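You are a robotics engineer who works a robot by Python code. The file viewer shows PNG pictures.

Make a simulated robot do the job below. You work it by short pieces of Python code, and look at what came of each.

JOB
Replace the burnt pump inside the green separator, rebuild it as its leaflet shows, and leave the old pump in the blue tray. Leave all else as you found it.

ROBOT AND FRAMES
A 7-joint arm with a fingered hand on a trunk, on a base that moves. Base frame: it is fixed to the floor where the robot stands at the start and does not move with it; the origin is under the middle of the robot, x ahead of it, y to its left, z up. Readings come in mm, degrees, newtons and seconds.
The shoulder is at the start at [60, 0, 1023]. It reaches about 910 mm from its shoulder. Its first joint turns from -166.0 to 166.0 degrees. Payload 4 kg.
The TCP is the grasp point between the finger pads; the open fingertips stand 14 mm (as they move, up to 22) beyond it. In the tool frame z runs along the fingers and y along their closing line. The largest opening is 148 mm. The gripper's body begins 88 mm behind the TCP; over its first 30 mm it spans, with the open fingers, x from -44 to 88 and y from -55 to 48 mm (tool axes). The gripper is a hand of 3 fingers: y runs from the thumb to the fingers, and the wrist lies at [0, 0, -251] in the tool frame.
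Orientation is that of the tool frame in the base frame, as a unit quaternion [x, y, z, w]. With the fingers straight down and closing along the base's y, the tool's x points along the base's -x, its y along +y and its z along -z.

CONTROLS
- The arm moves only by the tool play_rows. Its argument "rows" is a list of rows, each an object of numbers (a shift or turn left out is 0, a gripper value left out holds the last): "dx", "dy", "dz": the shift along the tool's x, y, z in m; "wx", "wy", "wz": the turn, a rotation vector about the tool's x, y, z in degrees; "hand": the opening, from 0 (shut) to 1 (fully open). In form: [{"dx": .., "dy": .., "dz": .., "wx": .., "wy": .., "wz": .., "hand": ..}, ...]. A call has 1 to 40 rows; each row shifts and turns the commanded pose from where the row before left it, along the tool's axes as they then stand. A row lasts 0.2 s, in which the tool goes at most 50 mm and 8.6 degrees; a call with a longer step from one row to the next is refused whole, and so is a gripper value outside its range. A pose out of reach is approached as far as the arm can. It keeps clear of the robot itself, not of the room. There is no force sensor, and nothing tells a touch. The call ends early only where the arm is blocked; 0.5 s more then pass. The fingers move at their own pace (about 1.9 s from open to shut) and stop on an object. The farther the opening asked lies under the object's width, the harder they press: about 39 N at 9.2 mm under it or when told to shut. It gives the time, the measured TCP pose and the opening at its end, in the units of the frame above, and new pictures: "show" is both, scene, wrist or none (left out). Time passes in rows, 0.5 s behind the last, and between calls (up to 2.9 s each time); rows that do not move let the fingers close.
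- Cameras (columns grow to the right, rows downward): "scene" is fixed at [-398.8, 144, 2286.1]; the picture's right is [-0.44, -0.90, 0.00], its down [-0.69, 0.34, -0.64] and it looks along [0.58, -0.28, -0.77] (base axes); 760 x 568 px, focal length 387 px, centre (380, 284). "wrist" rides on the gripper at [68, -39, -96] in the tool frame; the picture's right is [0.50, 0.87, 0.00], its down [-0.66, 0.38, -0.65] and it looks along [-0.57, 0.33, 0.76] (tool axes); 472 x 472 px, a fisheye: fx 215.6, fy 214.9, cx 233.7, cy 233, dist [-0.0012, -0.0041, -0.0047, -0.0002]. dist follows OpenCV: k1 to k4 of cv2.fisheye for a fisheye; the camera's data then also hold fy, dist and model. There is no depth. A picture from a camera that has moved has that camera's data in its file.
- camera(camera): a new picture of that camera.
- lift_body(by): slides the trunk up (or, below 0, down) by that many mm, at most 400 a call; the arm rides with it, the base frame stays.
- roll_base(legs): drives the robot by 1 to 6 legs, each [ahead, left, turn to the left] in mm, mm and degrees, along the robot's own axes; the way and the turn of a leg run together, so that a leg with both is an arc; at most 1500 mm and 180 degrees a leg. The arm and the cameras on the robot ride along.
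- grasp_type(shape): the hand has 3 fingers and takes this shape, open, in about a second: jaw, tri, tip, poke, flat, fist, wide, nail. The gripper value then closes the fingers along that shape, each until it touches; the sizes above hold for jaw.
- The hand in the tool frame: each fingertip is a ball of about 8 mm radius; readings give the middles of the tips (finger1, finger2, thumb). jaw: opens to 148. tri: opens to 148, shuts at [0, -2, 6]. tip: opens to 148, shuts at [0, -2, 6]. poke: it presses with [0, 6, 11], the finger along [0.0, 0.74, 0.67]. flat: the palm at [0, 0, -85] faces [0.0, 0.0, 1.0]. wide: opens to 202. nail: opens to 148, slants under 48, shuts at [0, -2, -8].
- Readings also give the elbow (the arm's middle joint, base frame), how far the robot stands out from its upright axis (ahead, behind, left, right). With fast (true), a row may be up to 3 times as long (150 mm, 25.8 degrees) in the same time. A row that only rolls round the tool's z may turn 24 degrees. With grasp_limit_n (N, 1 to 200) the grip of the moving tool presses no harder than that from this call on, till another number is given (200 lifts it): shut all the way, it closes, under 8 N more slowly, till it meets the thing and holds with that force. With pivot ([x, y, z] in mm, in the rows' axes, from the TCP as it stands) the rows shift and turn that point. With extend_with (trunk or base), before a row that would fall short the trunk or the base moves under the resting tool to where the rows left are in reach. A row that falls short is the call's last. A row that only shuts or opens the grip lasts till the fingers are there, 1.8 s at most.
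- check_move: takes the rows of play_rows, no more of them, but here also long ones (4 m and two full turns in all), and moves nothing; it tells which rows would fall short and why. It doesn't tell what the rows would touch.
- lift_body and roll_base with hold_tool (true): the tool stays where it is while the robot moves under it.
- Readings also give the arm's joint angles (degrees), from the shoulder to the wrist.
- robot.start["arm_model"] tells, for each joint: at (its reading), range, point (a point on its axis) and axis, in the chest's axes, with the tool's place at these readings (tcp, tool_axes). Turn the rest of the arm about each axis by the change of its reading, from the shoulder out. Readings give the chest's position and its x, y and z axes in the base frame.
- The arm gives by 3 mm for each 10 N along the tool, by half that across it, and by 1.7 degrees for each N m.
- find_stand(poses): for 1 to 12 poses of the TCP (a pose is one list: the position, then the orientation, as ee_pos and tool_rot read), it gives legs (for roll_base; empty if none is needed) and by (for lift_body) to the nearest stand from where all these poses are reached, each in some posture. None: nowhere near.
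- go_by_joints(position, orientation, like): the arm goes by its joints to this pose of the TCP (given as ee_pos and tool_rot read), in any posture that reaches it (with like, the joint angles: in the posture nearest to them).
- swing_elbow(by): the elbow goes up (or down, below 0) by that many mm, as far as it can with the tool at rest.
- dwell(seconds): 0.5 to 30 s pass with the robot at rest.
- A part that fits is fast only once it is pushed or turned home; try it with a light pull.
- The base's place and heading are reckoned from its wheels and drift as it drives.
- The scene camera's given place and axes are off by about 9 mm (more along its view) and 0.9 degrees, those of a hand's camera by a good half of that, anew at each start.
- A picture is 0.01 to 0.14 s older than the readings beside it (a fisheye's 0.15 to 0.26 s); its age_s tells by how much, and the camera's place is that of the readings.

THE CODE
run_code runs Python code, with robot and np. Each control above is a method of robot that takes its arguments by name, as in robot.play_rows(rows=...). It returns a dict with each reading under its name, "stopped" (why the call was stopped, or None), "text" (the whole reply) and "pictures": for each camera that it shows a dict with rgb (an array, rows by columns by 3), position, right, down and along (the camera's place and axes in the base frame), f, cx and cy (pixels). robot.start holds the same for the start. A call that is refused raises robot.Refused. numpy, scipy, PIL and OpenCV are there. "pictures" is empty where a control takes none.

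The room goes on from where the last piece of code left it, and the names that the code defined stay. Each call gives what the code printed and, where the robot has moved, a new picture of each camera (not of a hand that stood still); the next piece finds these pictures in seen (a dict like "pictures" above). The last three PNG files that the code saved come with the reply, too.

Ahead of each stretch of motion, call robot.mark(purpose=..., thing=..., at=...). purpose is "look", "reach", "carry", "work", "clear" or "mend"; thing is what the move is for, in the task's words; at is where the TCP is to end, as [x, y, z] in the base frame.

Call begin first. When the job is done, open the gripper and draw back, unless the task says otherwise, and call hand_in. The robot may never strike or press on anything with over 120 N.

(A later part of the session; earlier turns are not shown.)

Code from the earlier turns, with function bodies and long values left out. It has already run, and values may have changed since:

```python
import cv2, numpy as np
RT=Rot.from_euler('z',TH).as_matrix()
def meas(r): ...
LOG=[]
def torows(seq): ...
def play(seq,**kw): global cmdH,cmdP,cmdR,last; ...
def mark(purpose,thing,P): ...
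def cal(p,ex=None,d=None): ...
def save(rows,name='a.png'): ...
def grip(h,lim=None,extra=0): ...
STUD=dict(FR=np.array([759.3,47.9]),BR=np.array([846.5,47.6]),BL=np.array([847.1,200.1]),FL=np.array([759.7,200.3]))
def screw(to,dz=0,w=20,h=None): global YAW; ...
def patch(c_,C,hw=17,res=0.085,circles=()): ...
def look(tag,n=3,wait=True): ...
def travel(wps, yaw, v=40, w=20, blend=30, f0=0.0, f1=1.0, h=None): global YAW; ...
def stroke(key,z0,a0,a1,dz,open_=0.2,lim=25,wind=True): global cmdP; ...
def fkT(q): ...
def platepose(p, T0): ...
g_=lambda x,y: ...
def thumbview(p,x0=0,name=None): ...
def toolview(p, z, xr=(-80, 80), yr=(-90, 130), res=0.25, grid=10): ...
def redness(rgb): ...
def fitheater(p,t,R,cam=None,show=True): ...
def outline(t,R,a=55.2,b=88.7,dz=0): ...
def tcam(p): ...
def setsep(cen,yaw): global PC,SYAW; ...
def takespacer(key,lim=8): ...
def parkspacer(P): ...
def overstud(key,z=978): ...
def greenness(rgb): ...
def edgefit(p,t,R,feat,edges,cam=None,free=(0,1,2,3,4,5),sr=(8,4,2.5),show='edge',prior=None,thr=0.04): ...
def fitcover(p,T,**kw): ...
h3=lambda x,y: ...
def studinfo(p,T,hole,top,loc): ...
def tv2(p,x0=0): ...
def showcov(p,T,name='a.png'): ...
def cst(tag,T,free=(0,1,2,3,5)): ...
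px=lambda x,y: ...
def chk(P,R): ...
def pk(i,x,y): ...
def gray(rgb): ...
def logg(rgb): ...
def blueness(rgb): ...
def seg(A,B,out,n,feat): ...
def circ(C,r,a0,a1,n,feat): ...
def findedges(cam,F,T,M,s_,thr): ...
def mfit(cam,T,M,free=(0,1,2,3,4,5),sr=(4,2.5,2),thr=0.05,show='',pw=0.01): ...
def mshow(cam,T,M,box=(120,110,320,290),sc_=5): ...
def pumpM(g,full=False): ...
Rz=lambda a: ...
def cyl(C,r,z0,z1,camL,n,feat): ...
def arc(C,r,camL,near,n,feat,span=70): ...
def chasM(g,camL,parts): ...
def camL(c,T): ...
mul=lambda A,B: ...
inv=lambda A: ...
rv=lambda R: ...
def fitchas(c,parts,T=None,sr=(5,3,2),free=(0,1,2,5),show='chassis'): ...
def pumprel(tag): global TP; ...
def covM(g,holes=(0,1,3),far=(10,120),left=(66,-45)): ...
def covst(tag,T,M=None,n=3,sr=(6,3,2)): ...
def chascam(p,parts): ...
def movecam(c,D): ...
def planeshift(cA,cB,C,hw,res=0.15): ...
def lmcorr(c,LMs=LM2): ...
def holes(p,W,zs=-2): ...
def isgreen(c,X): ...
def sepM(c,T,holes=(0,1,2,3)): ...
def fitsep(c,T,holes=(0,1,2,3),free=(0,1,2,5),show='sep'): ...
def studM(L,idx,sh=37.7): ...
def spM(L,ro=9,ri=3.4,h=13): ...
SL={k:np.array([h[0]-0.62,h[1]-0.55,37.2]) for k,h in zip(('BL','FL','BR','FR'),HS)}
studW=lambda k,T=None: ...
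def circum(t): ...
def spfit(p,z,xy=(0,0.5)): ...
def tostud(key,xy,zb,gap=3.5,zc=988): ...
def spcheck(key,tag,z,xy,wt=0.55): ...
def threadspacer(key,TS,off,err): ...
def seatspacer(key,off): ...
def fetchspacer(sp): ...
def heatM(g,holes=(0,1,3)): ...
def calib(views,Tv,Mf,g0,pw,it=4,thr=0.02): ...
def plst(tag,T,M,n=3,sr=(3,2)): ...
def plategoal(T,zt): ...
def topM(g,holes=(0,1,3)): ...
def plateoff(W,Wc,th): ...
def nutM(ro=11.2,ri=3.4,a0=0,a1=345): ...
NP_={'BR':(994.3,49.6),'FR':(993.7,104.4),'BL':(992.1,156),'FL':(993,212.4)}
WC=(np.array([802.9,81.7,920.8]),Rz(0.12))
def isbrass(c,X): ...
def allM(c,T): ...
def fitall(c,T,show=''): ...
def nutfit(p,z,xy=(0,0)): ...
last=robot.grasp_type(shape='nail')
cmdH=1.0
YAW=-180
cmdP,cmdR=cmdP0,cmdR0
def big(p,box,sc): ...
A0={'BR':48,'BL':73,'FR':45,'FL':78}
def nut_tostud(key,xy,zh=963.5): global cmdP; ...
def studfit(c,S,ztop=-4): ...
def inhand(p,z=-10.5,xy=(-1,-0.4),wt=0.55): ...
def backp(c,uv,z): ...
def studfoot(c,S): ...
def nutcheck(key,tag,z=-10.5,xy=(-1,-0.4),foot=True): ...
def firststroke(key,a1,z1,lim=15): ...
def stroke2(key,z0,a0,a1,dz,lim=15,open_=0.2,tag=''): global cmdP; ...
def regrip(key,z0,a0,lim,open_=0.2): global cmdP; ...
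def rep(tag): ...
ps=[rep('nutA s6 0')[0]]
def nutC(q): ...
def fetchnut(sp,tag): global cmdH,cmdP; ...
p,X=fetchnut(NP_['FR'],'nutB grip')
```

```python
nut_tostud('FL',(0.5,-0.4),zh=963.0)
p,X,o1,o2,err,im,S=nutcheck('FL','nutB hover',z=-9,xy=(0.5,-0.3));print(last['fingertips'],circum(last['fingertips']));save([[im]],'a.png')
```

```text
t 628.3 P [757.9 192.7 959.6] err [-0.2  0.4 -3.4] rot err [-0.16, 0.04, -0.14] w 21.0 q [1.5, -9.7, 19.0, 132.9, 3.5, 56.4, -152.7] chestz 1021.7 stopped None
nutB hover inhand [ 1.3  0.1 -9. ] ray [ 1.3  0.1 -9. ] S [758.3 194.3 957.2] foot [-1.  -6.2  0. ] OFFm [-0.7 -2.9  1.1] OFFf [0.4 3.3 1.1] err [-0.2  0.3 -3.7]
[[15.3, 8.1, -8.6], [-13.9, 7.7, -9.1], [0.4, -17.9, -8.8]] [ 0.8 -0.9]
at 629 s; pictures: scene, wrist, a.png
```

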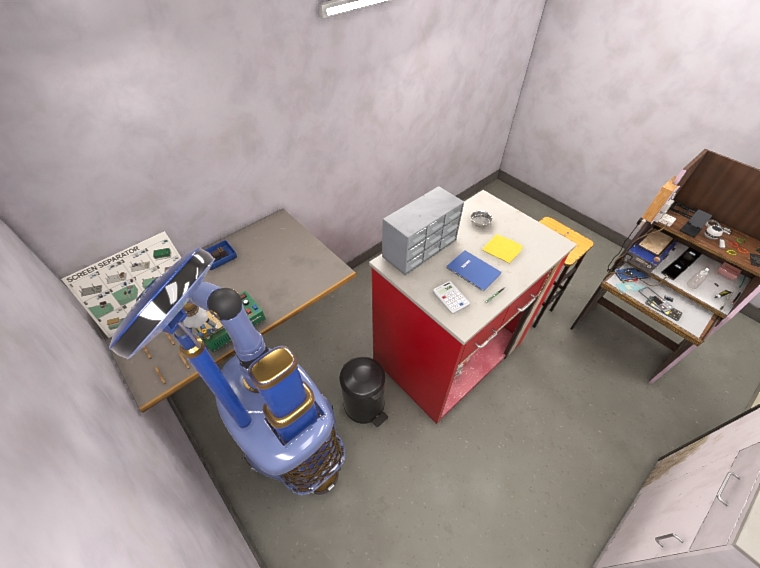

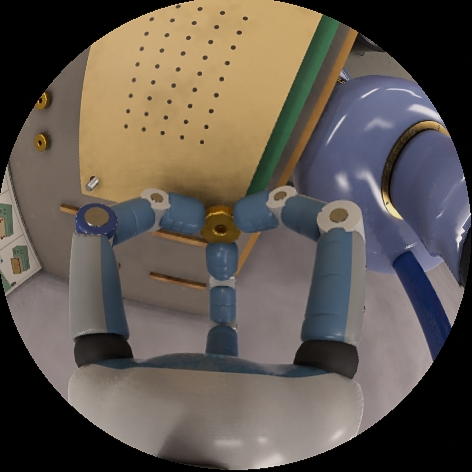

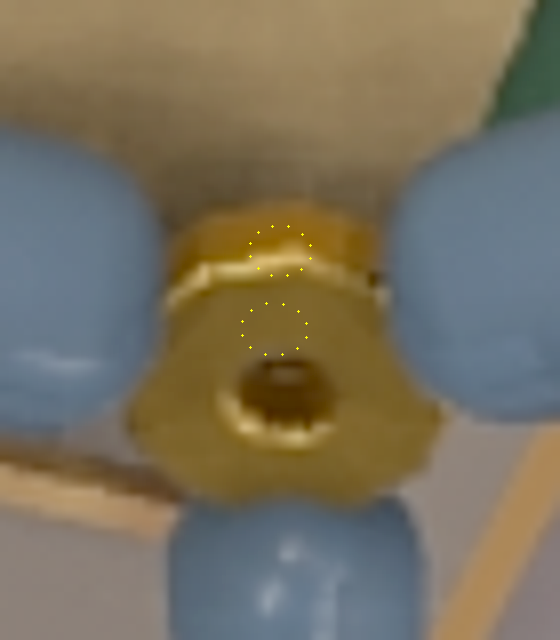

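```python
c=cal(p);Wc=fitall(c,WC,'a');Wc=fitall(c,Wc,'b');print(c['P'],meas(last)[0])
M=allM(c,Wc)
for k in SL: M+=circ(SL[k],2.5,0,330,8,'')+circ(SL[k]-[0,0,10.3],2.5,0,330,8,'')
save([[mshow(c,Wc,M,(40,0,400,300),4)]],'a.png')
```

```text
a 144 / 152 [802.77, 84.19, 920.05] [0.0, 0.0, 0.09] med 0.1
b 144 / 152 [802.77, 84.19, 920.05] [0.0, 0.0, 0.09] med 0.09
[758.  192.6 958.9] [757.8 192.6 959.7]
at 629 s; pictures: a.png
```

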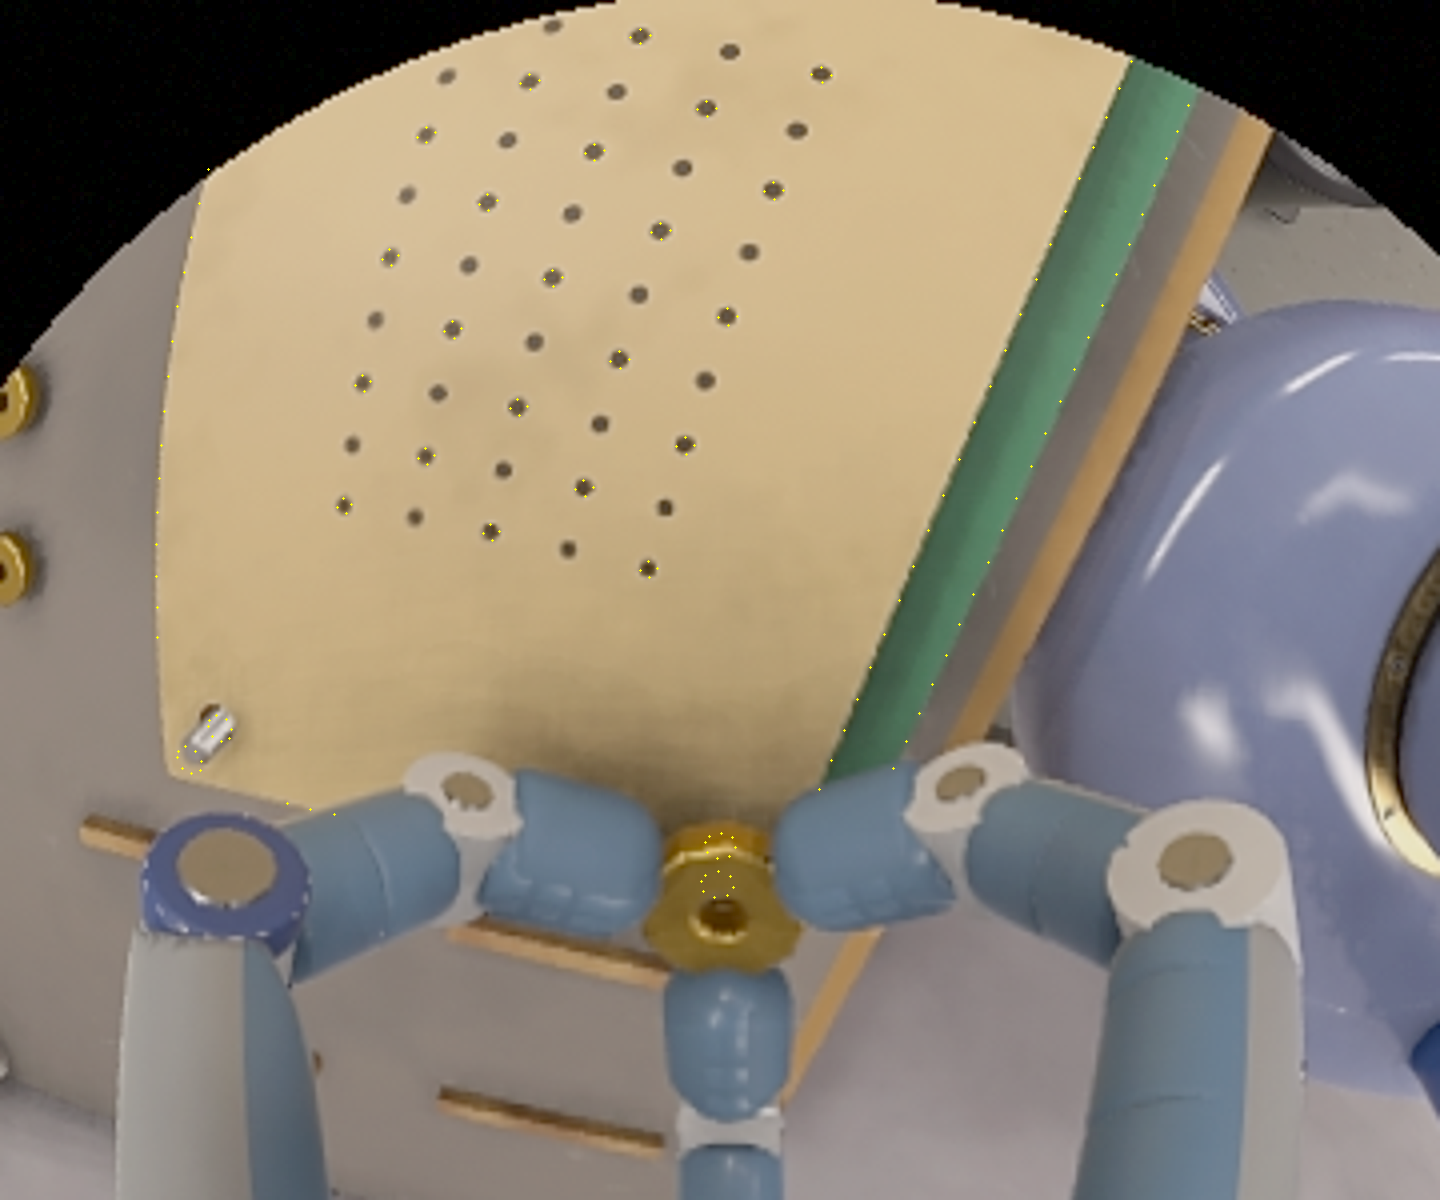

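```python
mark('carry','thumb nut',cmdP+[0,2,-10])
play([(cmdP+[-0.2,1.8,0],cmdR,0)])
p,X,o1,o2,err,im,S=nutcheck('FL','nutB hover2',z=-9,xy=(0.5,-0.3),foot=False);print(last['fingertips'],circum(last['fingertips']));save([[im]],'a.png')
```

```text
t 629.2 P [758.  193.2 960.7] err [ 0.1 -0.9 -2.3] rot err [-0.2, -0.12, -0.14] w 21.0 q [1.4, -9.8, 19.2, 132.7, 3.6, 56.6, -152.4] chestz 1021.7 stopped None
nutB hover2 inhand [ 1.2  0.1 -9. ] ray [ 1.2  0.1 -9. ] S [758.6 193.8 958.6] foot [0. 0. 0.] OFFm [-0.8 -1.4  2. ] OFFf [-0.8 -1.4  2. ] err [ 0.2 -0.8 -2.1]
[[15.3, 8.1, -8.6], [-13.9, 7.7, -9.1], [0.4, -17.9, -8.8]] [ 0.8 -0.9]
at 630 s; pictures: scene, wrist, a.png
```

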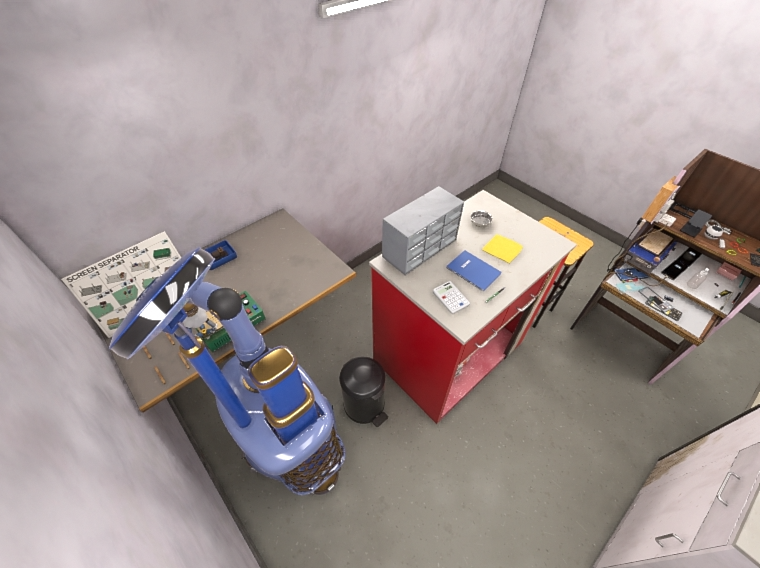

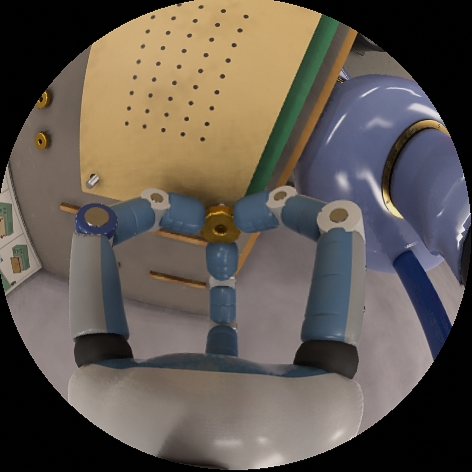

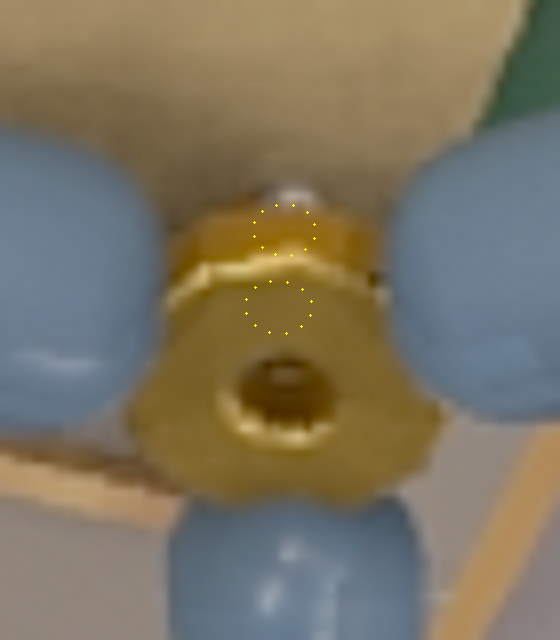

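```python
P0=cmdP+[0,0.5,0];mark('carry','thumb nut',P0+[0,0,-9])
play([(P0+[0,0,z],cmdR,0) for z in (-1.2,-3.5,-6.2,-8.8)])
p,X,o1,o2,err,im,S=nutcheck('FL','nutB on',z=-9,xy=(0.5,-0.3),foot=False);save([[im]],'a.png');print(last['fingertips'],cmdP)
```

```text
t 631.0 P [758.5 194.3 952.8] err [ 0.6 -0.3 -1.4] rot err [-0.2, -0.12, -0.14] w 21.3 q [1.3, -8.9, 19.4, 133.6, 3.4, 54.9, -152.0] chestz 1021.7 stopped None
nutB on inhand [ 1.3 -0.1 -8.7] ray [ 1.6 -0.2 -9. ] S [758.6 194.3 958.4] foot [0. 0. 0.] OFFm [-0.4 -1.  -6.4] OFFf [-0.4 -1.  -6.4] err [ 0.6 -0.1 -1.4]
[[15.3, 8.1, -8.6], [-13.9, 7.7, -9.1], [0.2, -17.7, -9.2]] [757.9 194.6 954.2]
at 631 s; pictures: scene, wrist, a.png
```

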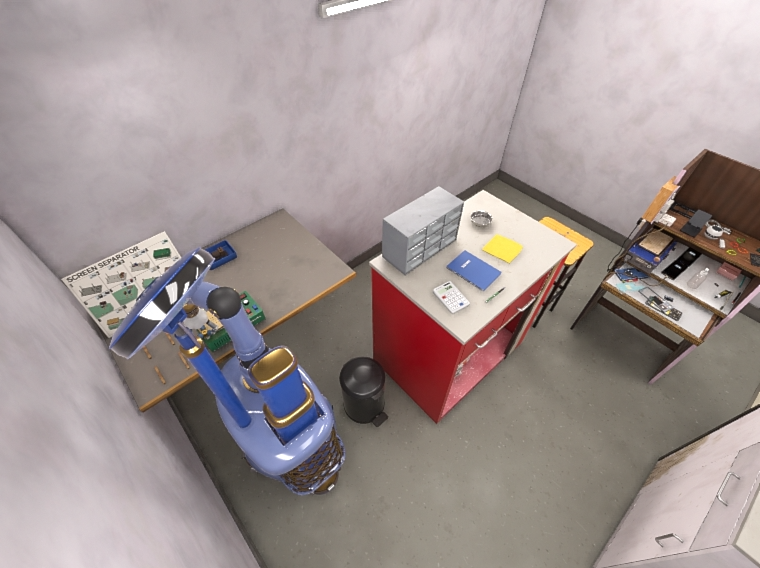

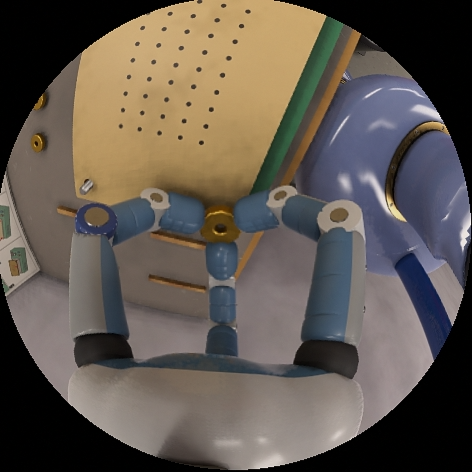

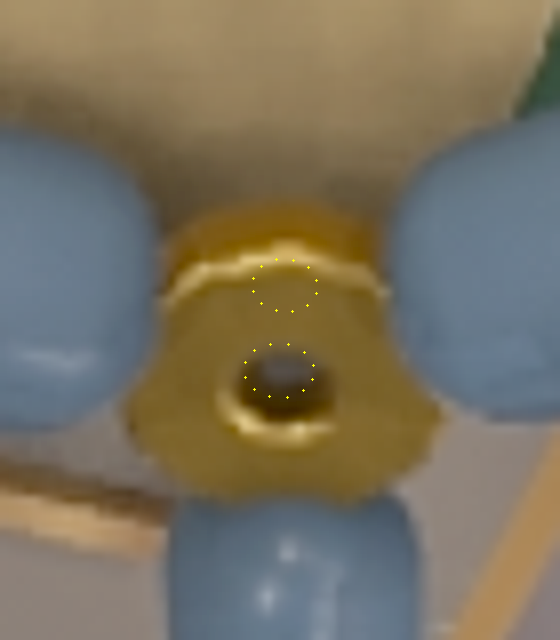

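```python
STUD['FL']=np.array([758.1,193.6])
firststroke('FL',-231,952.4);pa=look('nutB s1',3,wait=False)
stroke('FL',952.2,84,-231,-0.8,lim=15);pb,yw=rep('nutB s2')
print(studW('FL',fitall(cal(pb),WC)))
save([[big(q,(185,190,255,260),8) for q in (pa,pb)]],'a.png')
```

```text
t 634.8 P [758.4 193.4 950.5] err [ 0.3 -0.2 -1.9] rot err [-0.32, -0.07, -0.23] w 20.8 q [49.3, -18.6, 59.6, 133.8, 18.8, 57.2, 139.6] chestz 1022.1 stopped None
t 644.0 P [757.5 195.  950.1] err [-0.6  1.4 -1.3] rot err [0.1, -0.06, -0.08] w 20.1 q [49.1, -18.4, 59.3, 133.9, 18.9, 57.2, 139.4] chestz 1021.2 stopped None
   nutB s2 sep [802.3  83.8 921.2] 0.25 n 139 hand [758.  194.5 950. ] ray [ 0.5  1.7 -9. ] [[15.3, 8.1, -8.6], [-14.2, 7.9, -8.8], [0.4, -17.2, -9.5]]
[757.5 193.7 958.4]
at 644 s; pictures: scene, wrist, a.png
```

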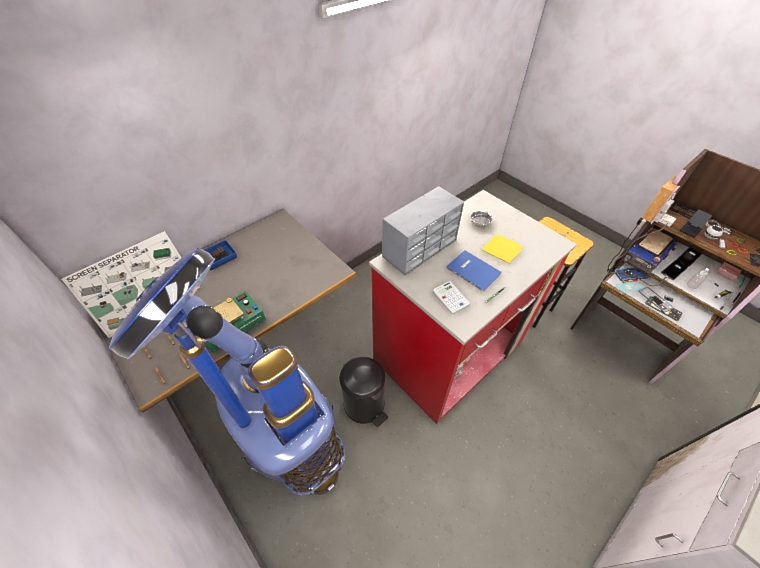

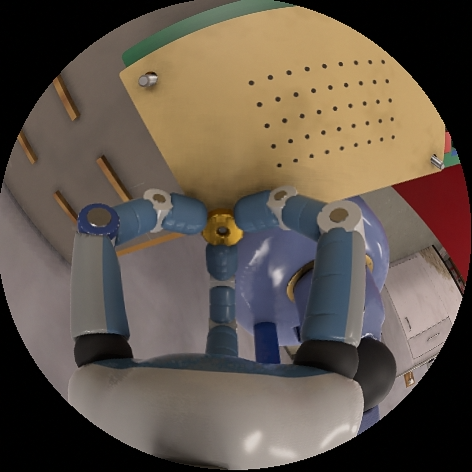

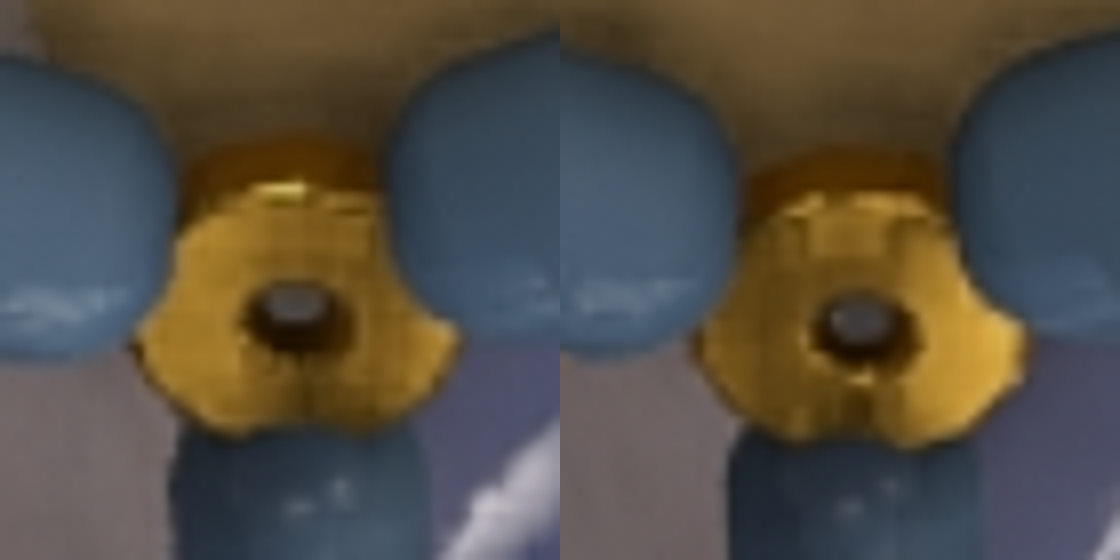

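```python
STUD['FL']=np.array([757.9,193.2])
stroke('FL',951.8,84,-243,-0.6,lim=15);pa=look('nutB s3',3,wait=False)
stroke('FL',951.5,84,-243,-0.4,lim=15);pb,yw=rep('nutB s4')
save([[big(q,(185,190,255,260),8) for q in (pa,pb)]],'a.png')
```

```text
t 653.4 P [758.8 194.2 949.8] err [ 0.9  1.  -1.4] rot err [-0.07, -0.09, -0.24] w 19.9 q [51.5, -19.6, 60.7, 134.0, 20.4, 57.5, 149.6] chestz 1021.6 stopped None
t 663.0 P [758.6 193.2 950.5] err [ 0.7  0.  -0.6] rot err [-0.1, 0.23, 0.12] w 19.5 q [50.7, -18.7, 60.5, 133.7, 19.3, 57.5, 150.7] chestz 1021.7 stopped None
   nutB s4 sep [802.8  84.  921.3] 0.26 n 136 hand [758.8 194.1 950.2] ray [ 1.5  1.  -9. ] [[14.7, 8.7, -7.9], [-13.6, 10.1, -9.1], [0.7, -17.4, -9.0]]
at 664 s; pictures: scene, wrist, a.png
```

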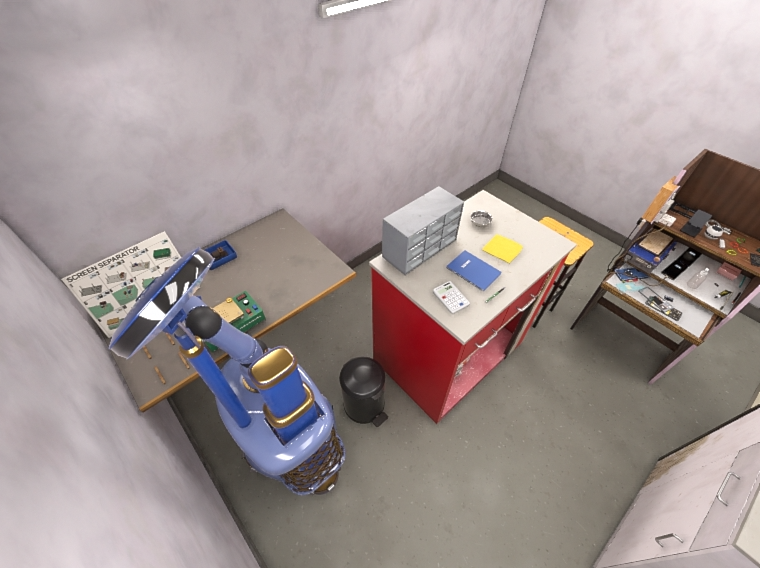

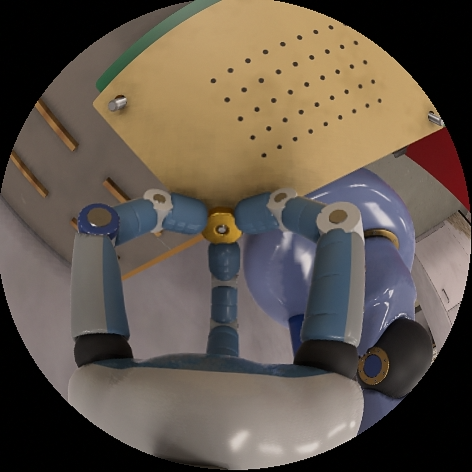

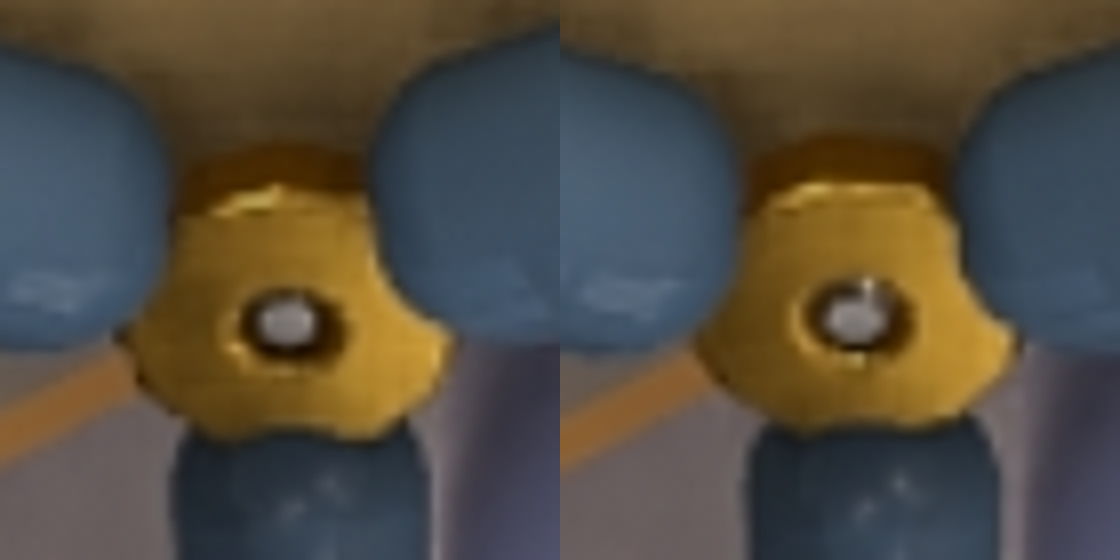

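```python
def twist():
    t=np.array(last['fingertips']);return np.degrees(np.arctan2(t[0,1]-t[1,1],t[0,0]-t[1,0]))
def tighten(key,z0,a0,first,aend,tag,step=35):
    global cmdP
    P=np.array([*STUD[key],z0]);mark('work','thumb nut',P);keep=cmdP.copy()
    seq=[(cmdP*0.5+P*0.5,cmdR,0.2),(P,cmdR,0.2)];cmdP=P.copy();seq+=screw(a0,0,23,0.2);seq+=[(P,seq[-1][1],0)];seq+=screw(a0-first,0,23,0);cmdP=keep
    play(seq,grasp_limit_n=28);ps=[]
    while True:
        tw=twist();ps.append(look(tag+' %d'%YAW,3,wait=False));print('  yaw',YAW,'twist',round(tw,1),last['fingertips'])
        if tw<-10 or YAW<=aend: break
        play(screw(max(aend,YAW-(step if tw>-5 else 20)),0,18,0))
    p,yw=rep(tag+' end');ps.append(p)
    save([[big(q,(185,190,255,260),5) for q in ps[-5:]]],'a.png');return ps
ps=tighten('FL',951.2,84,200,-250,'nutB s5')
```

```text
t 671.6 P [759.  192.6 951.3] err [ 1.1 -0.6  0.1] rot err [0.1, 0.05, -0.09] w 18.6 q [21.3, -10.5, 36.9, 133.8, 7.7, 54.9, 36.7] chestz 1022.0 stopped None
  yaw -116 twist 0.0 [[14.7, 8.7, -7.9], [-14.3, 8.7, -8.5], [0.7, -17.4, -9.0]]
t 672.7 P [758.7 192.5 951.2] err [ 0.8 -0.7 -0. ] rot err [-0.01, 0.11, -0.03] w 18.6 q [28.7, -11.6, 43.3, 133.8, 9.7, 55.3, 69.3] chestz 1021.9 stopped None
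  yaw -151 twist 0.0 [[14.7, 8.7, -7.9], [-14.3, 8.7, -8.5], [0.7, -17.4, -9.0]]
t 673.7 P [758.5 192.8 951.8] err [ 0.6 -0.4  0.6] rot err [0.09, -0.13, 0.06] w 18.4 q [34.4, -13.2, 48.0, 134.0, 11.9, 55.5, 101.8] chestz 1021.9 stopped None
  yaw -186 twist -0.4 [[15.6, 8.5, -7.7], [-14.3, 8.7, -8.5], [0.7, -17.4, -9.0]]
t 674.7 P [757.4 192.5 951.6] err [-0.5 -0.7  0.4] rot err [-0.15, 0.21, 0.01] w 18.0 q [43.5, -15.9, 55.4, 133.9, 15.6, 56.5, 133.0] chestz 1022.1 stopped None
  yaw -221 twist -5.4 [[16.8, 6.7, -7.7], [-12.6, 9.5, -7.0], [-0.3, -17.8, -7.8]]
t 675.7 P [758.  192.9 951.6] err [ 0.1 -0.3  0.4] rot err [0.18, -0.14, 0.38] w 17.9 q [48.1, -18.1, 58.5, 134.0, 18.4, 57.0, 149.4] chestz 1022.2 stopped None
  yaw -241 twist -5.4 [[16.8, 6.7, -7.7], [-12.6, 9.5, -7.0], [-0.3, -17.8, -7.8]]
t 676.5 P [758.3 194.1 950.8] err [ 0.4  0.9 -0.4] rot err [0.17, -0.16, 0.55] w 17.7 q [51.5, -20.3, 60.6, 134.0, 21.0, 57.9, 155.3] chestz 1021.7 stopped None
  yaw -250 twist -5.9 [[16.8, 6.7, -7.7], [-14.0, 9.9, -7.8], [-0.3, -17.8, -7.8]]
   nutB s5 end sep [802.5  83.2 920.5] 0.1 n 135 hand [757.6 193.9 951.1] ray [-2.4 -0.5 -9. ] [[16.8, 6.7, -7.7], [-13.0, 9.3, -7.9], [-0.3, -17.8, -7.8]]
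at 677 s; pictures: scene, wrist, a.png
```

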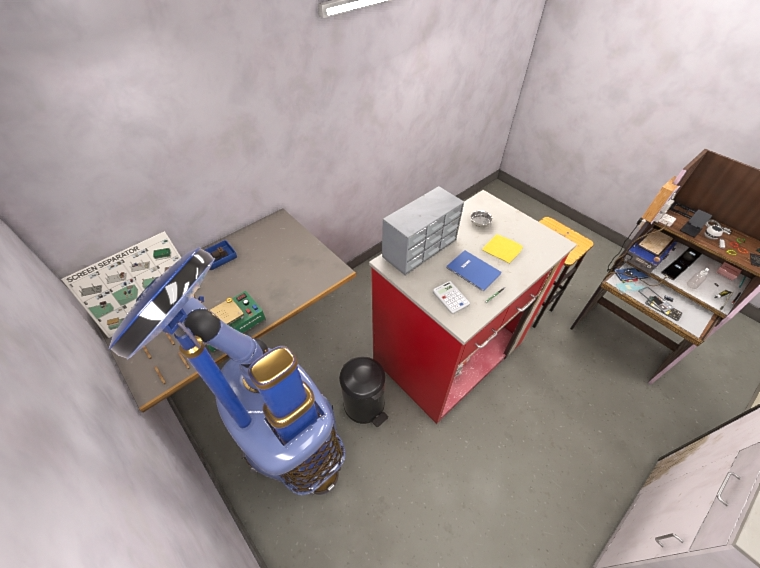

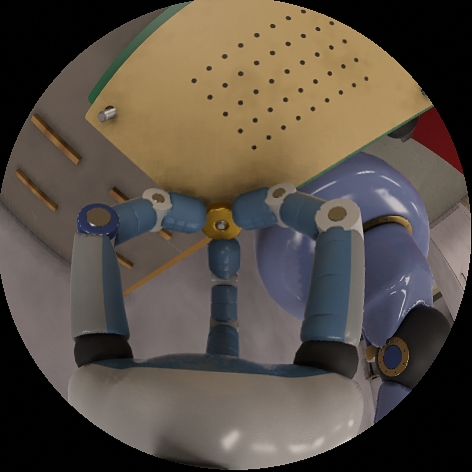

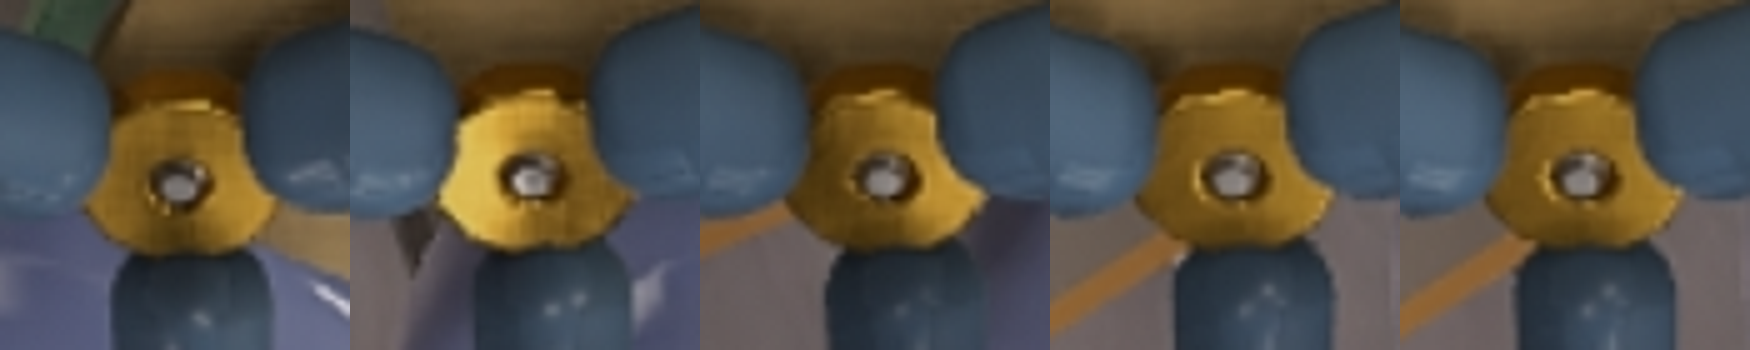

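```python
ps=tighten('FL',950.8,-170,45,-250,'nutB s6',step=20)
```

```text
t 681.5 P [758.7 194.  951.2] err [0.8 0.8 0.4] rot err [0.16, -0.2, 0.3] w 17.9 q [41.8, -15.5, 53.8, 133.9, 15.2, 56.2, 126.9] chestz 1021.9 stopped None
  yaw -215 twist -26.6 [[18.1, 2.0, -8.5], [-9.6, 15.9, -8.9], [-0.1, -16.6, -9.5]]
   nutB s6 end sep [802.6  83.2 920.7] 0.26 n 157 hand [758.5 193.5 951.7] ray [ 2.6 -0.2 -9. ] [[18.1, 2.0, -8.5], [-9.6, 15.9, -8.9], [-0.1, -16.6, -9.5]]
at 682 s; pictures: scene, wrist, a.png
```

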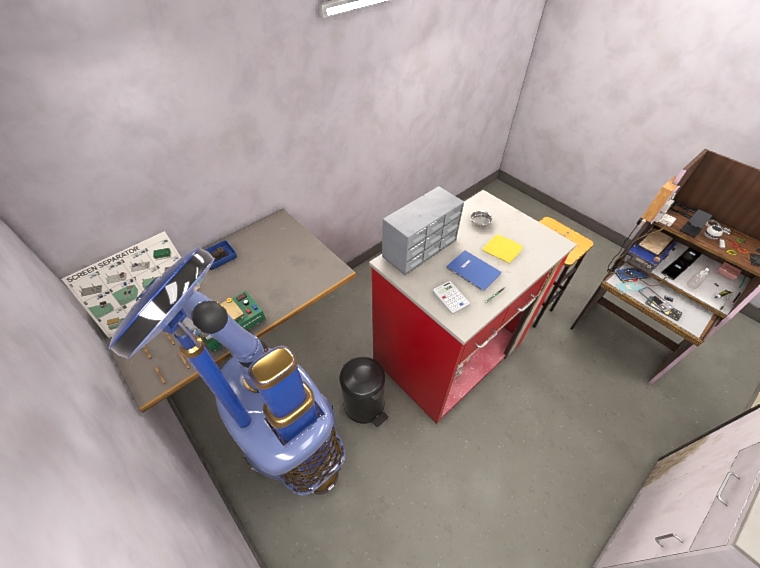

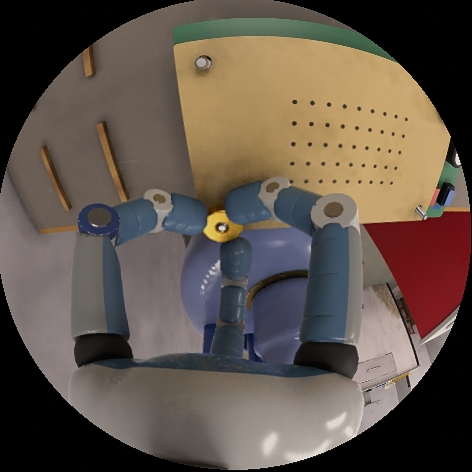

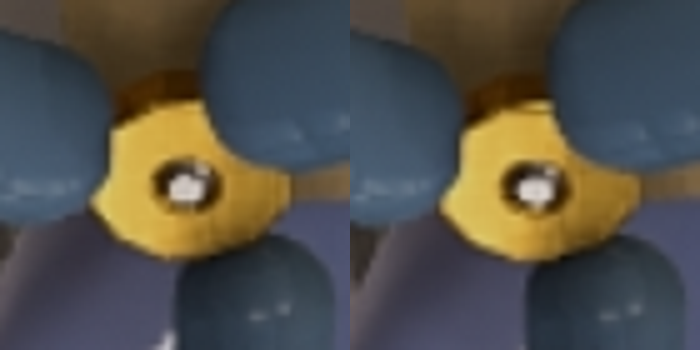

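```python
p,X=fetchnut(NP_['BL'],'nutC grip')
save([[big(p,(185,190,255,260),8)]],'a.png')
```

```text
t 684.2 P [758.6 192.9 950.7] err [ 0.7 -0.3 -0.1] rot err [-0.05, -0.1, 0.07] w 39.6 q [41.9, -15.4, 54.0, 134.1, 15.1, 55.9, 127.2] chestz 1021.9 stopped None
t 688.7 P [994.4 157.1 851.6] err [2.1 0.8 0.6] rot err [-0.09, -0.24, 0.1] w 39.6 q [30.7, 47.8, 55.3, 95.0, -44.2, 61.2, -81.9] chestz 1022.6 stopped None
t 690.4 P [994.4 157.  851.6] err [2.1 0.7 0.6] rot err [-0.07, -0.36, 0.1] w 20.7 q [30.7, 47.8, 55.3, 95.0, -44.2, 61.2, -81.9] chestz 1022.6 stopped None
tips [[15.3, 7.9, -9.7], [-14.0, 7.0, -8.7], [-0.8, -18.3, -8.7]] r [17.2 15.7 18.3] mid [ 0.2 -1.1 -9. ]
inhand [  1.4  -0.1 -10.7] [ 0.9 -1.3] [994.5 157.  851.7]
at 691 s; pictures: scene, wrist, a.png
```

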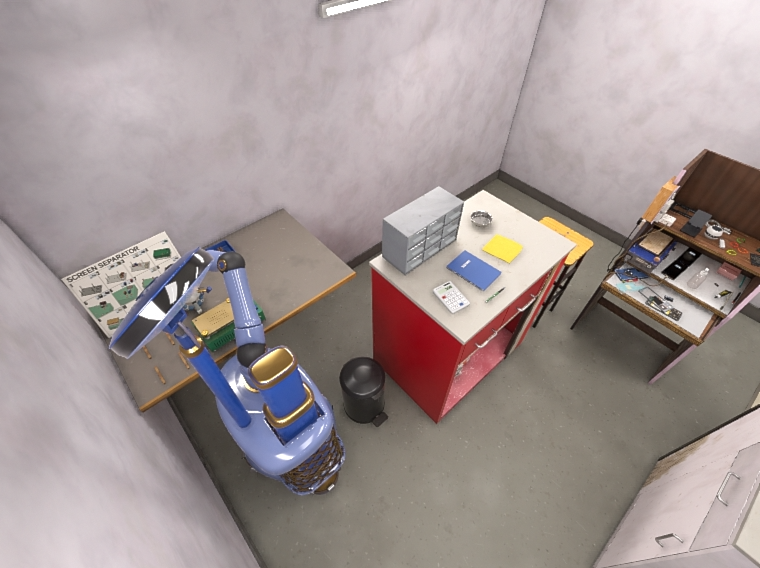

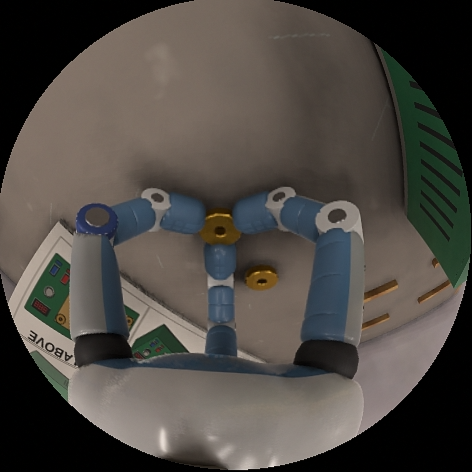

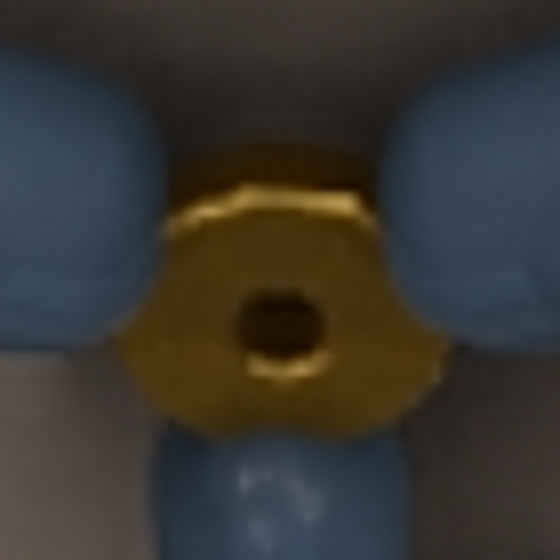

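```python
print(RT.T@np.array(last['elbow']))
A0['BL']=82
nut_tostud('BL',(0.8,-0.5),zh=965.0)
p,X,o1,o2,err,im,S=nutcheck('BL','nutC hover',z=-9.5,xy=(0.5,-0.3));print(last['fingertips'],circum(last['fingertips']),RT.T@np.array(last['elbow']));save([[im]],'a.png')
```

```text
[ 740.4   -8.4 1233.7]
t 693.9 P [845.4 193.8 964.1] err [ 0.   1.  -0.9] rot err [0.0, 0.0, -0.16] w 20.1 q [58.2, 32.3, 92.5, 117.7, -35.2, 68.1, -122.5] chestz 1020.3 stopped None
nutC hover inhand [  0.8   0.1 -10. ] ray [ 0.4  0.3 -9.5] S [845.9 194.4 957.3] foot [-0.7 -0.5  0. ] OFFm [-0.6 -2.3  6.8] OFFf [ 0.1 -1.7  6.8] err [ 0.1  0.6 -1.1]
[[15.3, 7.9, -9.7], [-14.0, 8.0, -9.3], [-0.8, -18.3, -8.7]] [ 0.6 -1.1] [ 627.3  -29.  1309. ]
at 694 s; pictures: scene, wrist, a.png
```

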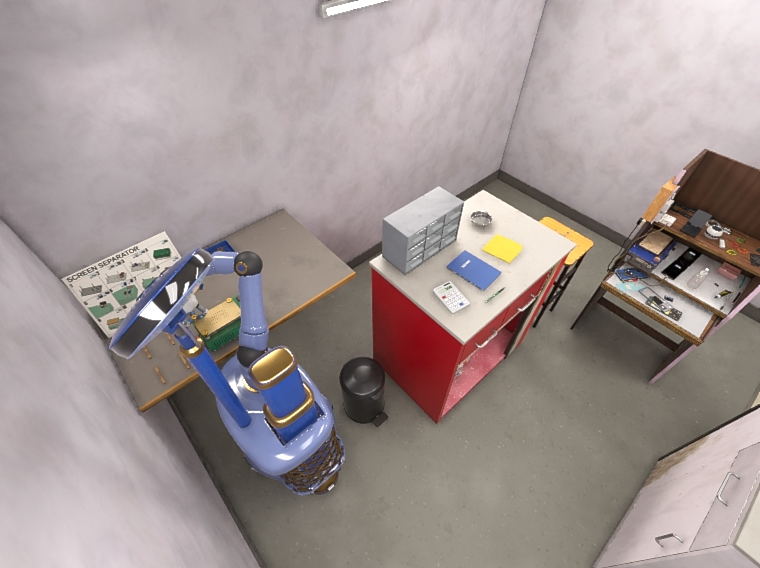

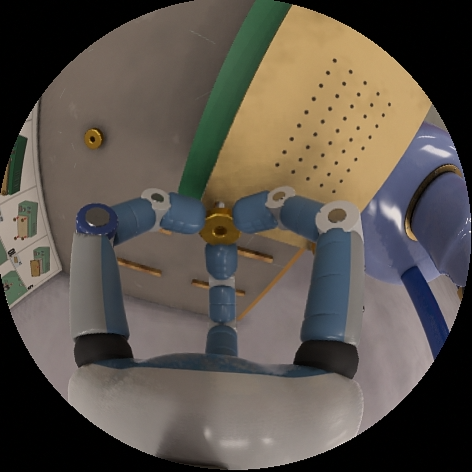

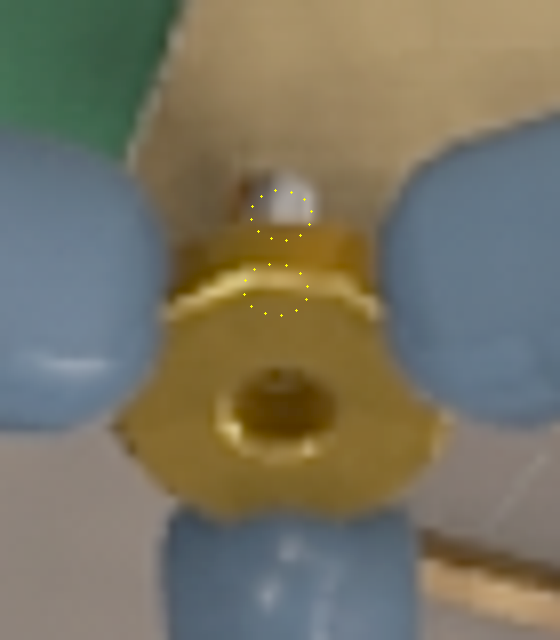

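```python
play([(cmdP+[0.1,1.2,-2.5],cmdR,0),(cmdP+[0.1,1.4,-4.3],cmdR,0)])
p,X,o1,o2,err,im,S=nutcheck('BL','nutC hover2',z=-9.5,xy=(0.5,-0.3));save([[im]],'a.png')
```

```text
t 694.9 P [845.5 193.4 960.4] err [ 0.  -0.8 -0.3] rot err [0.0, 0.0, -0.16] w 20.1 q [57.4, 32.4, 91.8, 117.8, -35.4, 67.7, -122.1] chestz 1020.3 stopped None
nutC hover2 inhand [  0.8   0.1 -10. ] ray [ 0.4  0.3 -9.5] S [845.8 194.3 957.4] foot [-0.6 -0.7  0. ] OFFm [-0.1 -1.   3.5] OFFf [ 0.5 -0.3  3.5] err [ 0.3 -0.6 -0.5]
at 695 s; pictures: scene, wrist, a.png
```

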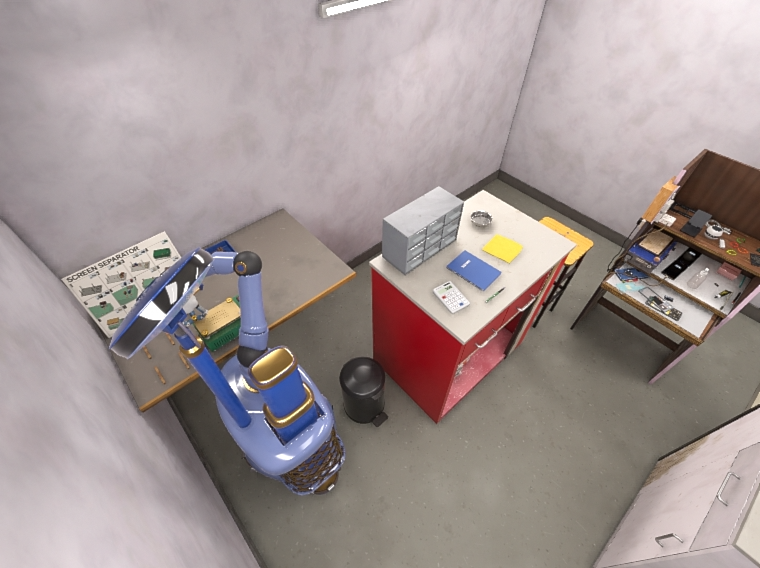

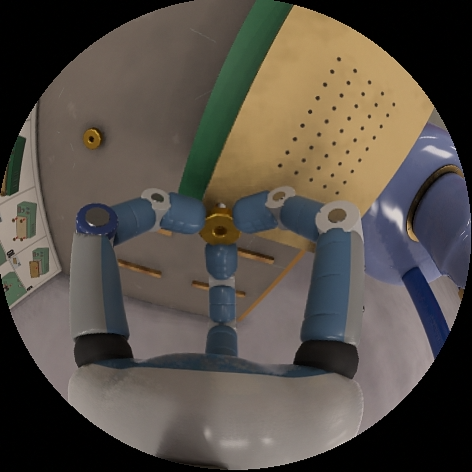

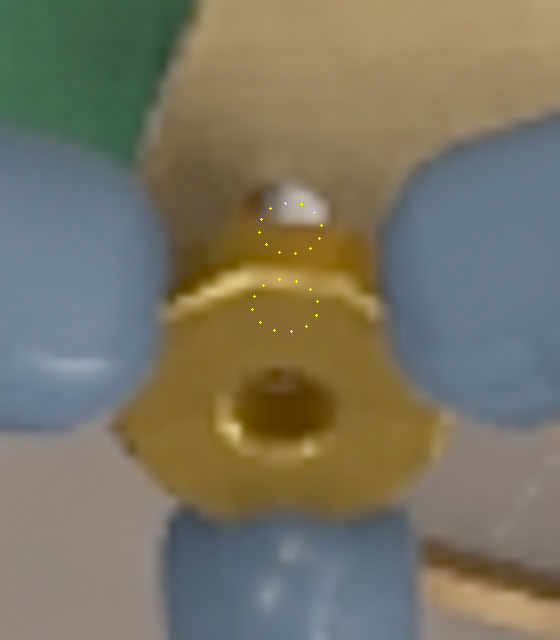

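```python
P0=cmdP+[-0.2,0.1,0];mark('carry','thumb nut',P0+[0,0,-9.6])
play([(P0+[0,0,z],cmdR,0) for z in (-1.8,-4.3,-7.0,-9.6)])
p,X,o1,o2,err,im,S=nutcheck('BL','nutC on',z=-9.5,xy=(0.5,-0.3),foot=False);save([[im]],'a.png');print(last['fingertips'],cmdP)
keepY=YAW
for a in (-200,-215):
    r=robot.check_move(rows=torows(screw(a,0,23,0)));YAW=keepY;print(a,r['text'][:600])
```

```text
t 696.5 P [845.6 194.1 951.4] err [ 0.3 -0.2  0.3] rot err [0.0, 0.0, -0.16] w 19.9 q [56.5, 32.8, 90.3, 118.7, -36.3, 66.3, -121.6] chestz 1020.3 stopped None
nutC on inhand [  0.8   0.1 -10. ] ray [ 0.4  0.3 -9.5] S [845.6 194.4 957.6] foot [0. 0. 0.] OFFm [ 0.1 -1.  -5.7] OFFf [ 0.1 -1.  -5.7] err [ 0.6 -0.1  0.3]
[[15.3, 7.9, -9.7], [-14.0, 8.0, -9.3], [-0.8, -18.3, -8.7]] [845.2 194.3 951.1]
-200 every row is in reach
fingertips at the last pose, as now bent (base frame): [[776.0, 407.0, 960.0], [747.0, 409.0, 960.0], [763.0, 434.0, 960.0]]
-215 every row is in reach
fingertips at the last pose, as now bent (base frame): [[773.0, 404.0, 960.0], [746.0, 413.0, 960.0], [768.0, 433.0, 960.0]]
at 697 s; pictures: scene, wrist, a.png
```

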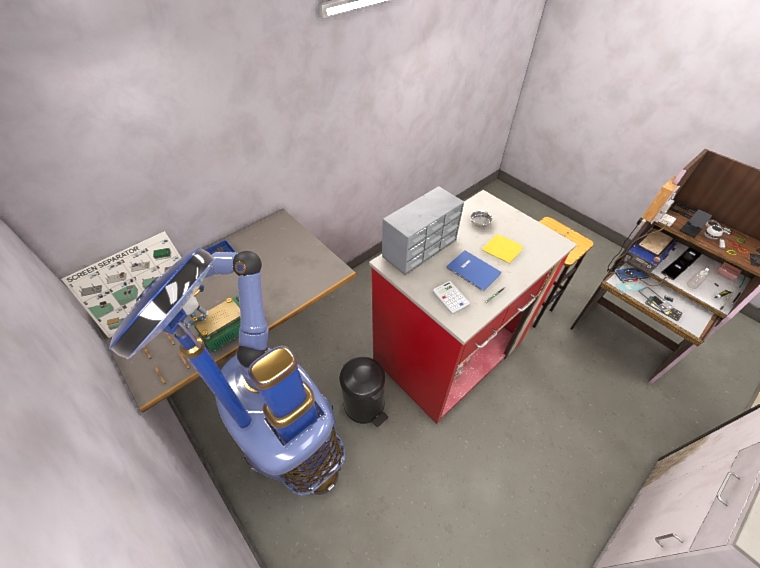

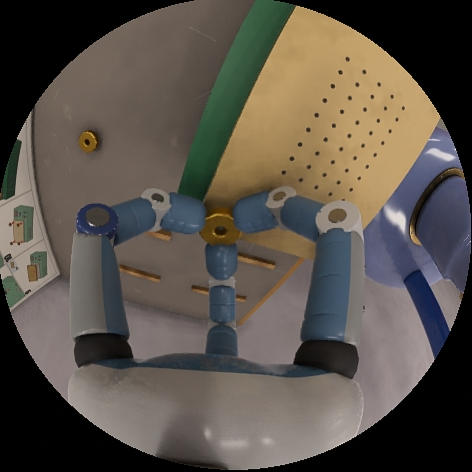

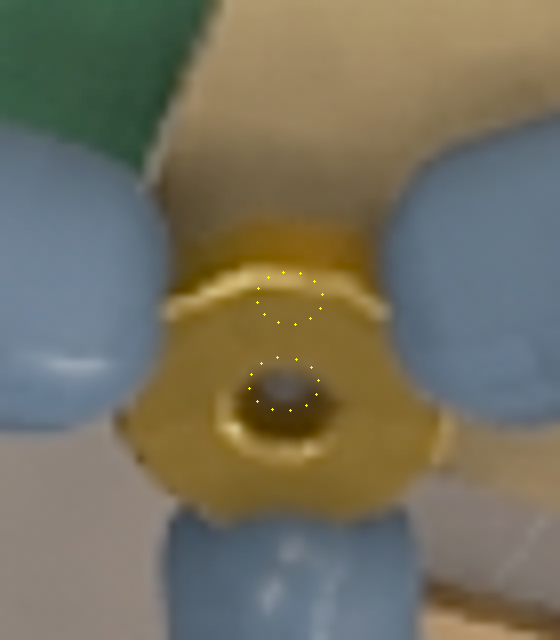

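```python
STUD['BL']=np.array([845.0,193.6])
firststroke('BL',-200,949.6)
p,X,o1,o2,err,im,S=nutcheck('BL','nutC s1',z=-9.5,xy=(0.5,-0.3),foot=False);save([[im]],'a.png');print(last['fingertips'],RT.T@np.array(last['elbow']))
```

```text
t 700.2 P [846.5 193.3 949.5] err [ 1.5 -0.3 -0.1] rot err [-0.03, -0.47, -0.17] w 19.8 q [21.0, 6.6, 38.1, 119.2, -5.2, 55.3, 130.0] chestz 1019.9 stopped None
nutC s1 inhand [  0.6   0.7 -10.2] ray [ 0.1  0.9 -9.5] S [845.3 192.8 956.9] foot [0. 0. 0.] OFFm [ 0.9 -0.5 -6.5] OFFf [ 0.9 -0.5 -6.5] err [ 1.2 -0.4  0. ]
[[14.8, 9.2, -8.8], [-14.0, 8.0, -9.3], [0.0, -16.8, -9.0]] [ 572.    98.8 1351.8]
at 701 s; pictures: scene, wrist, a.png
```

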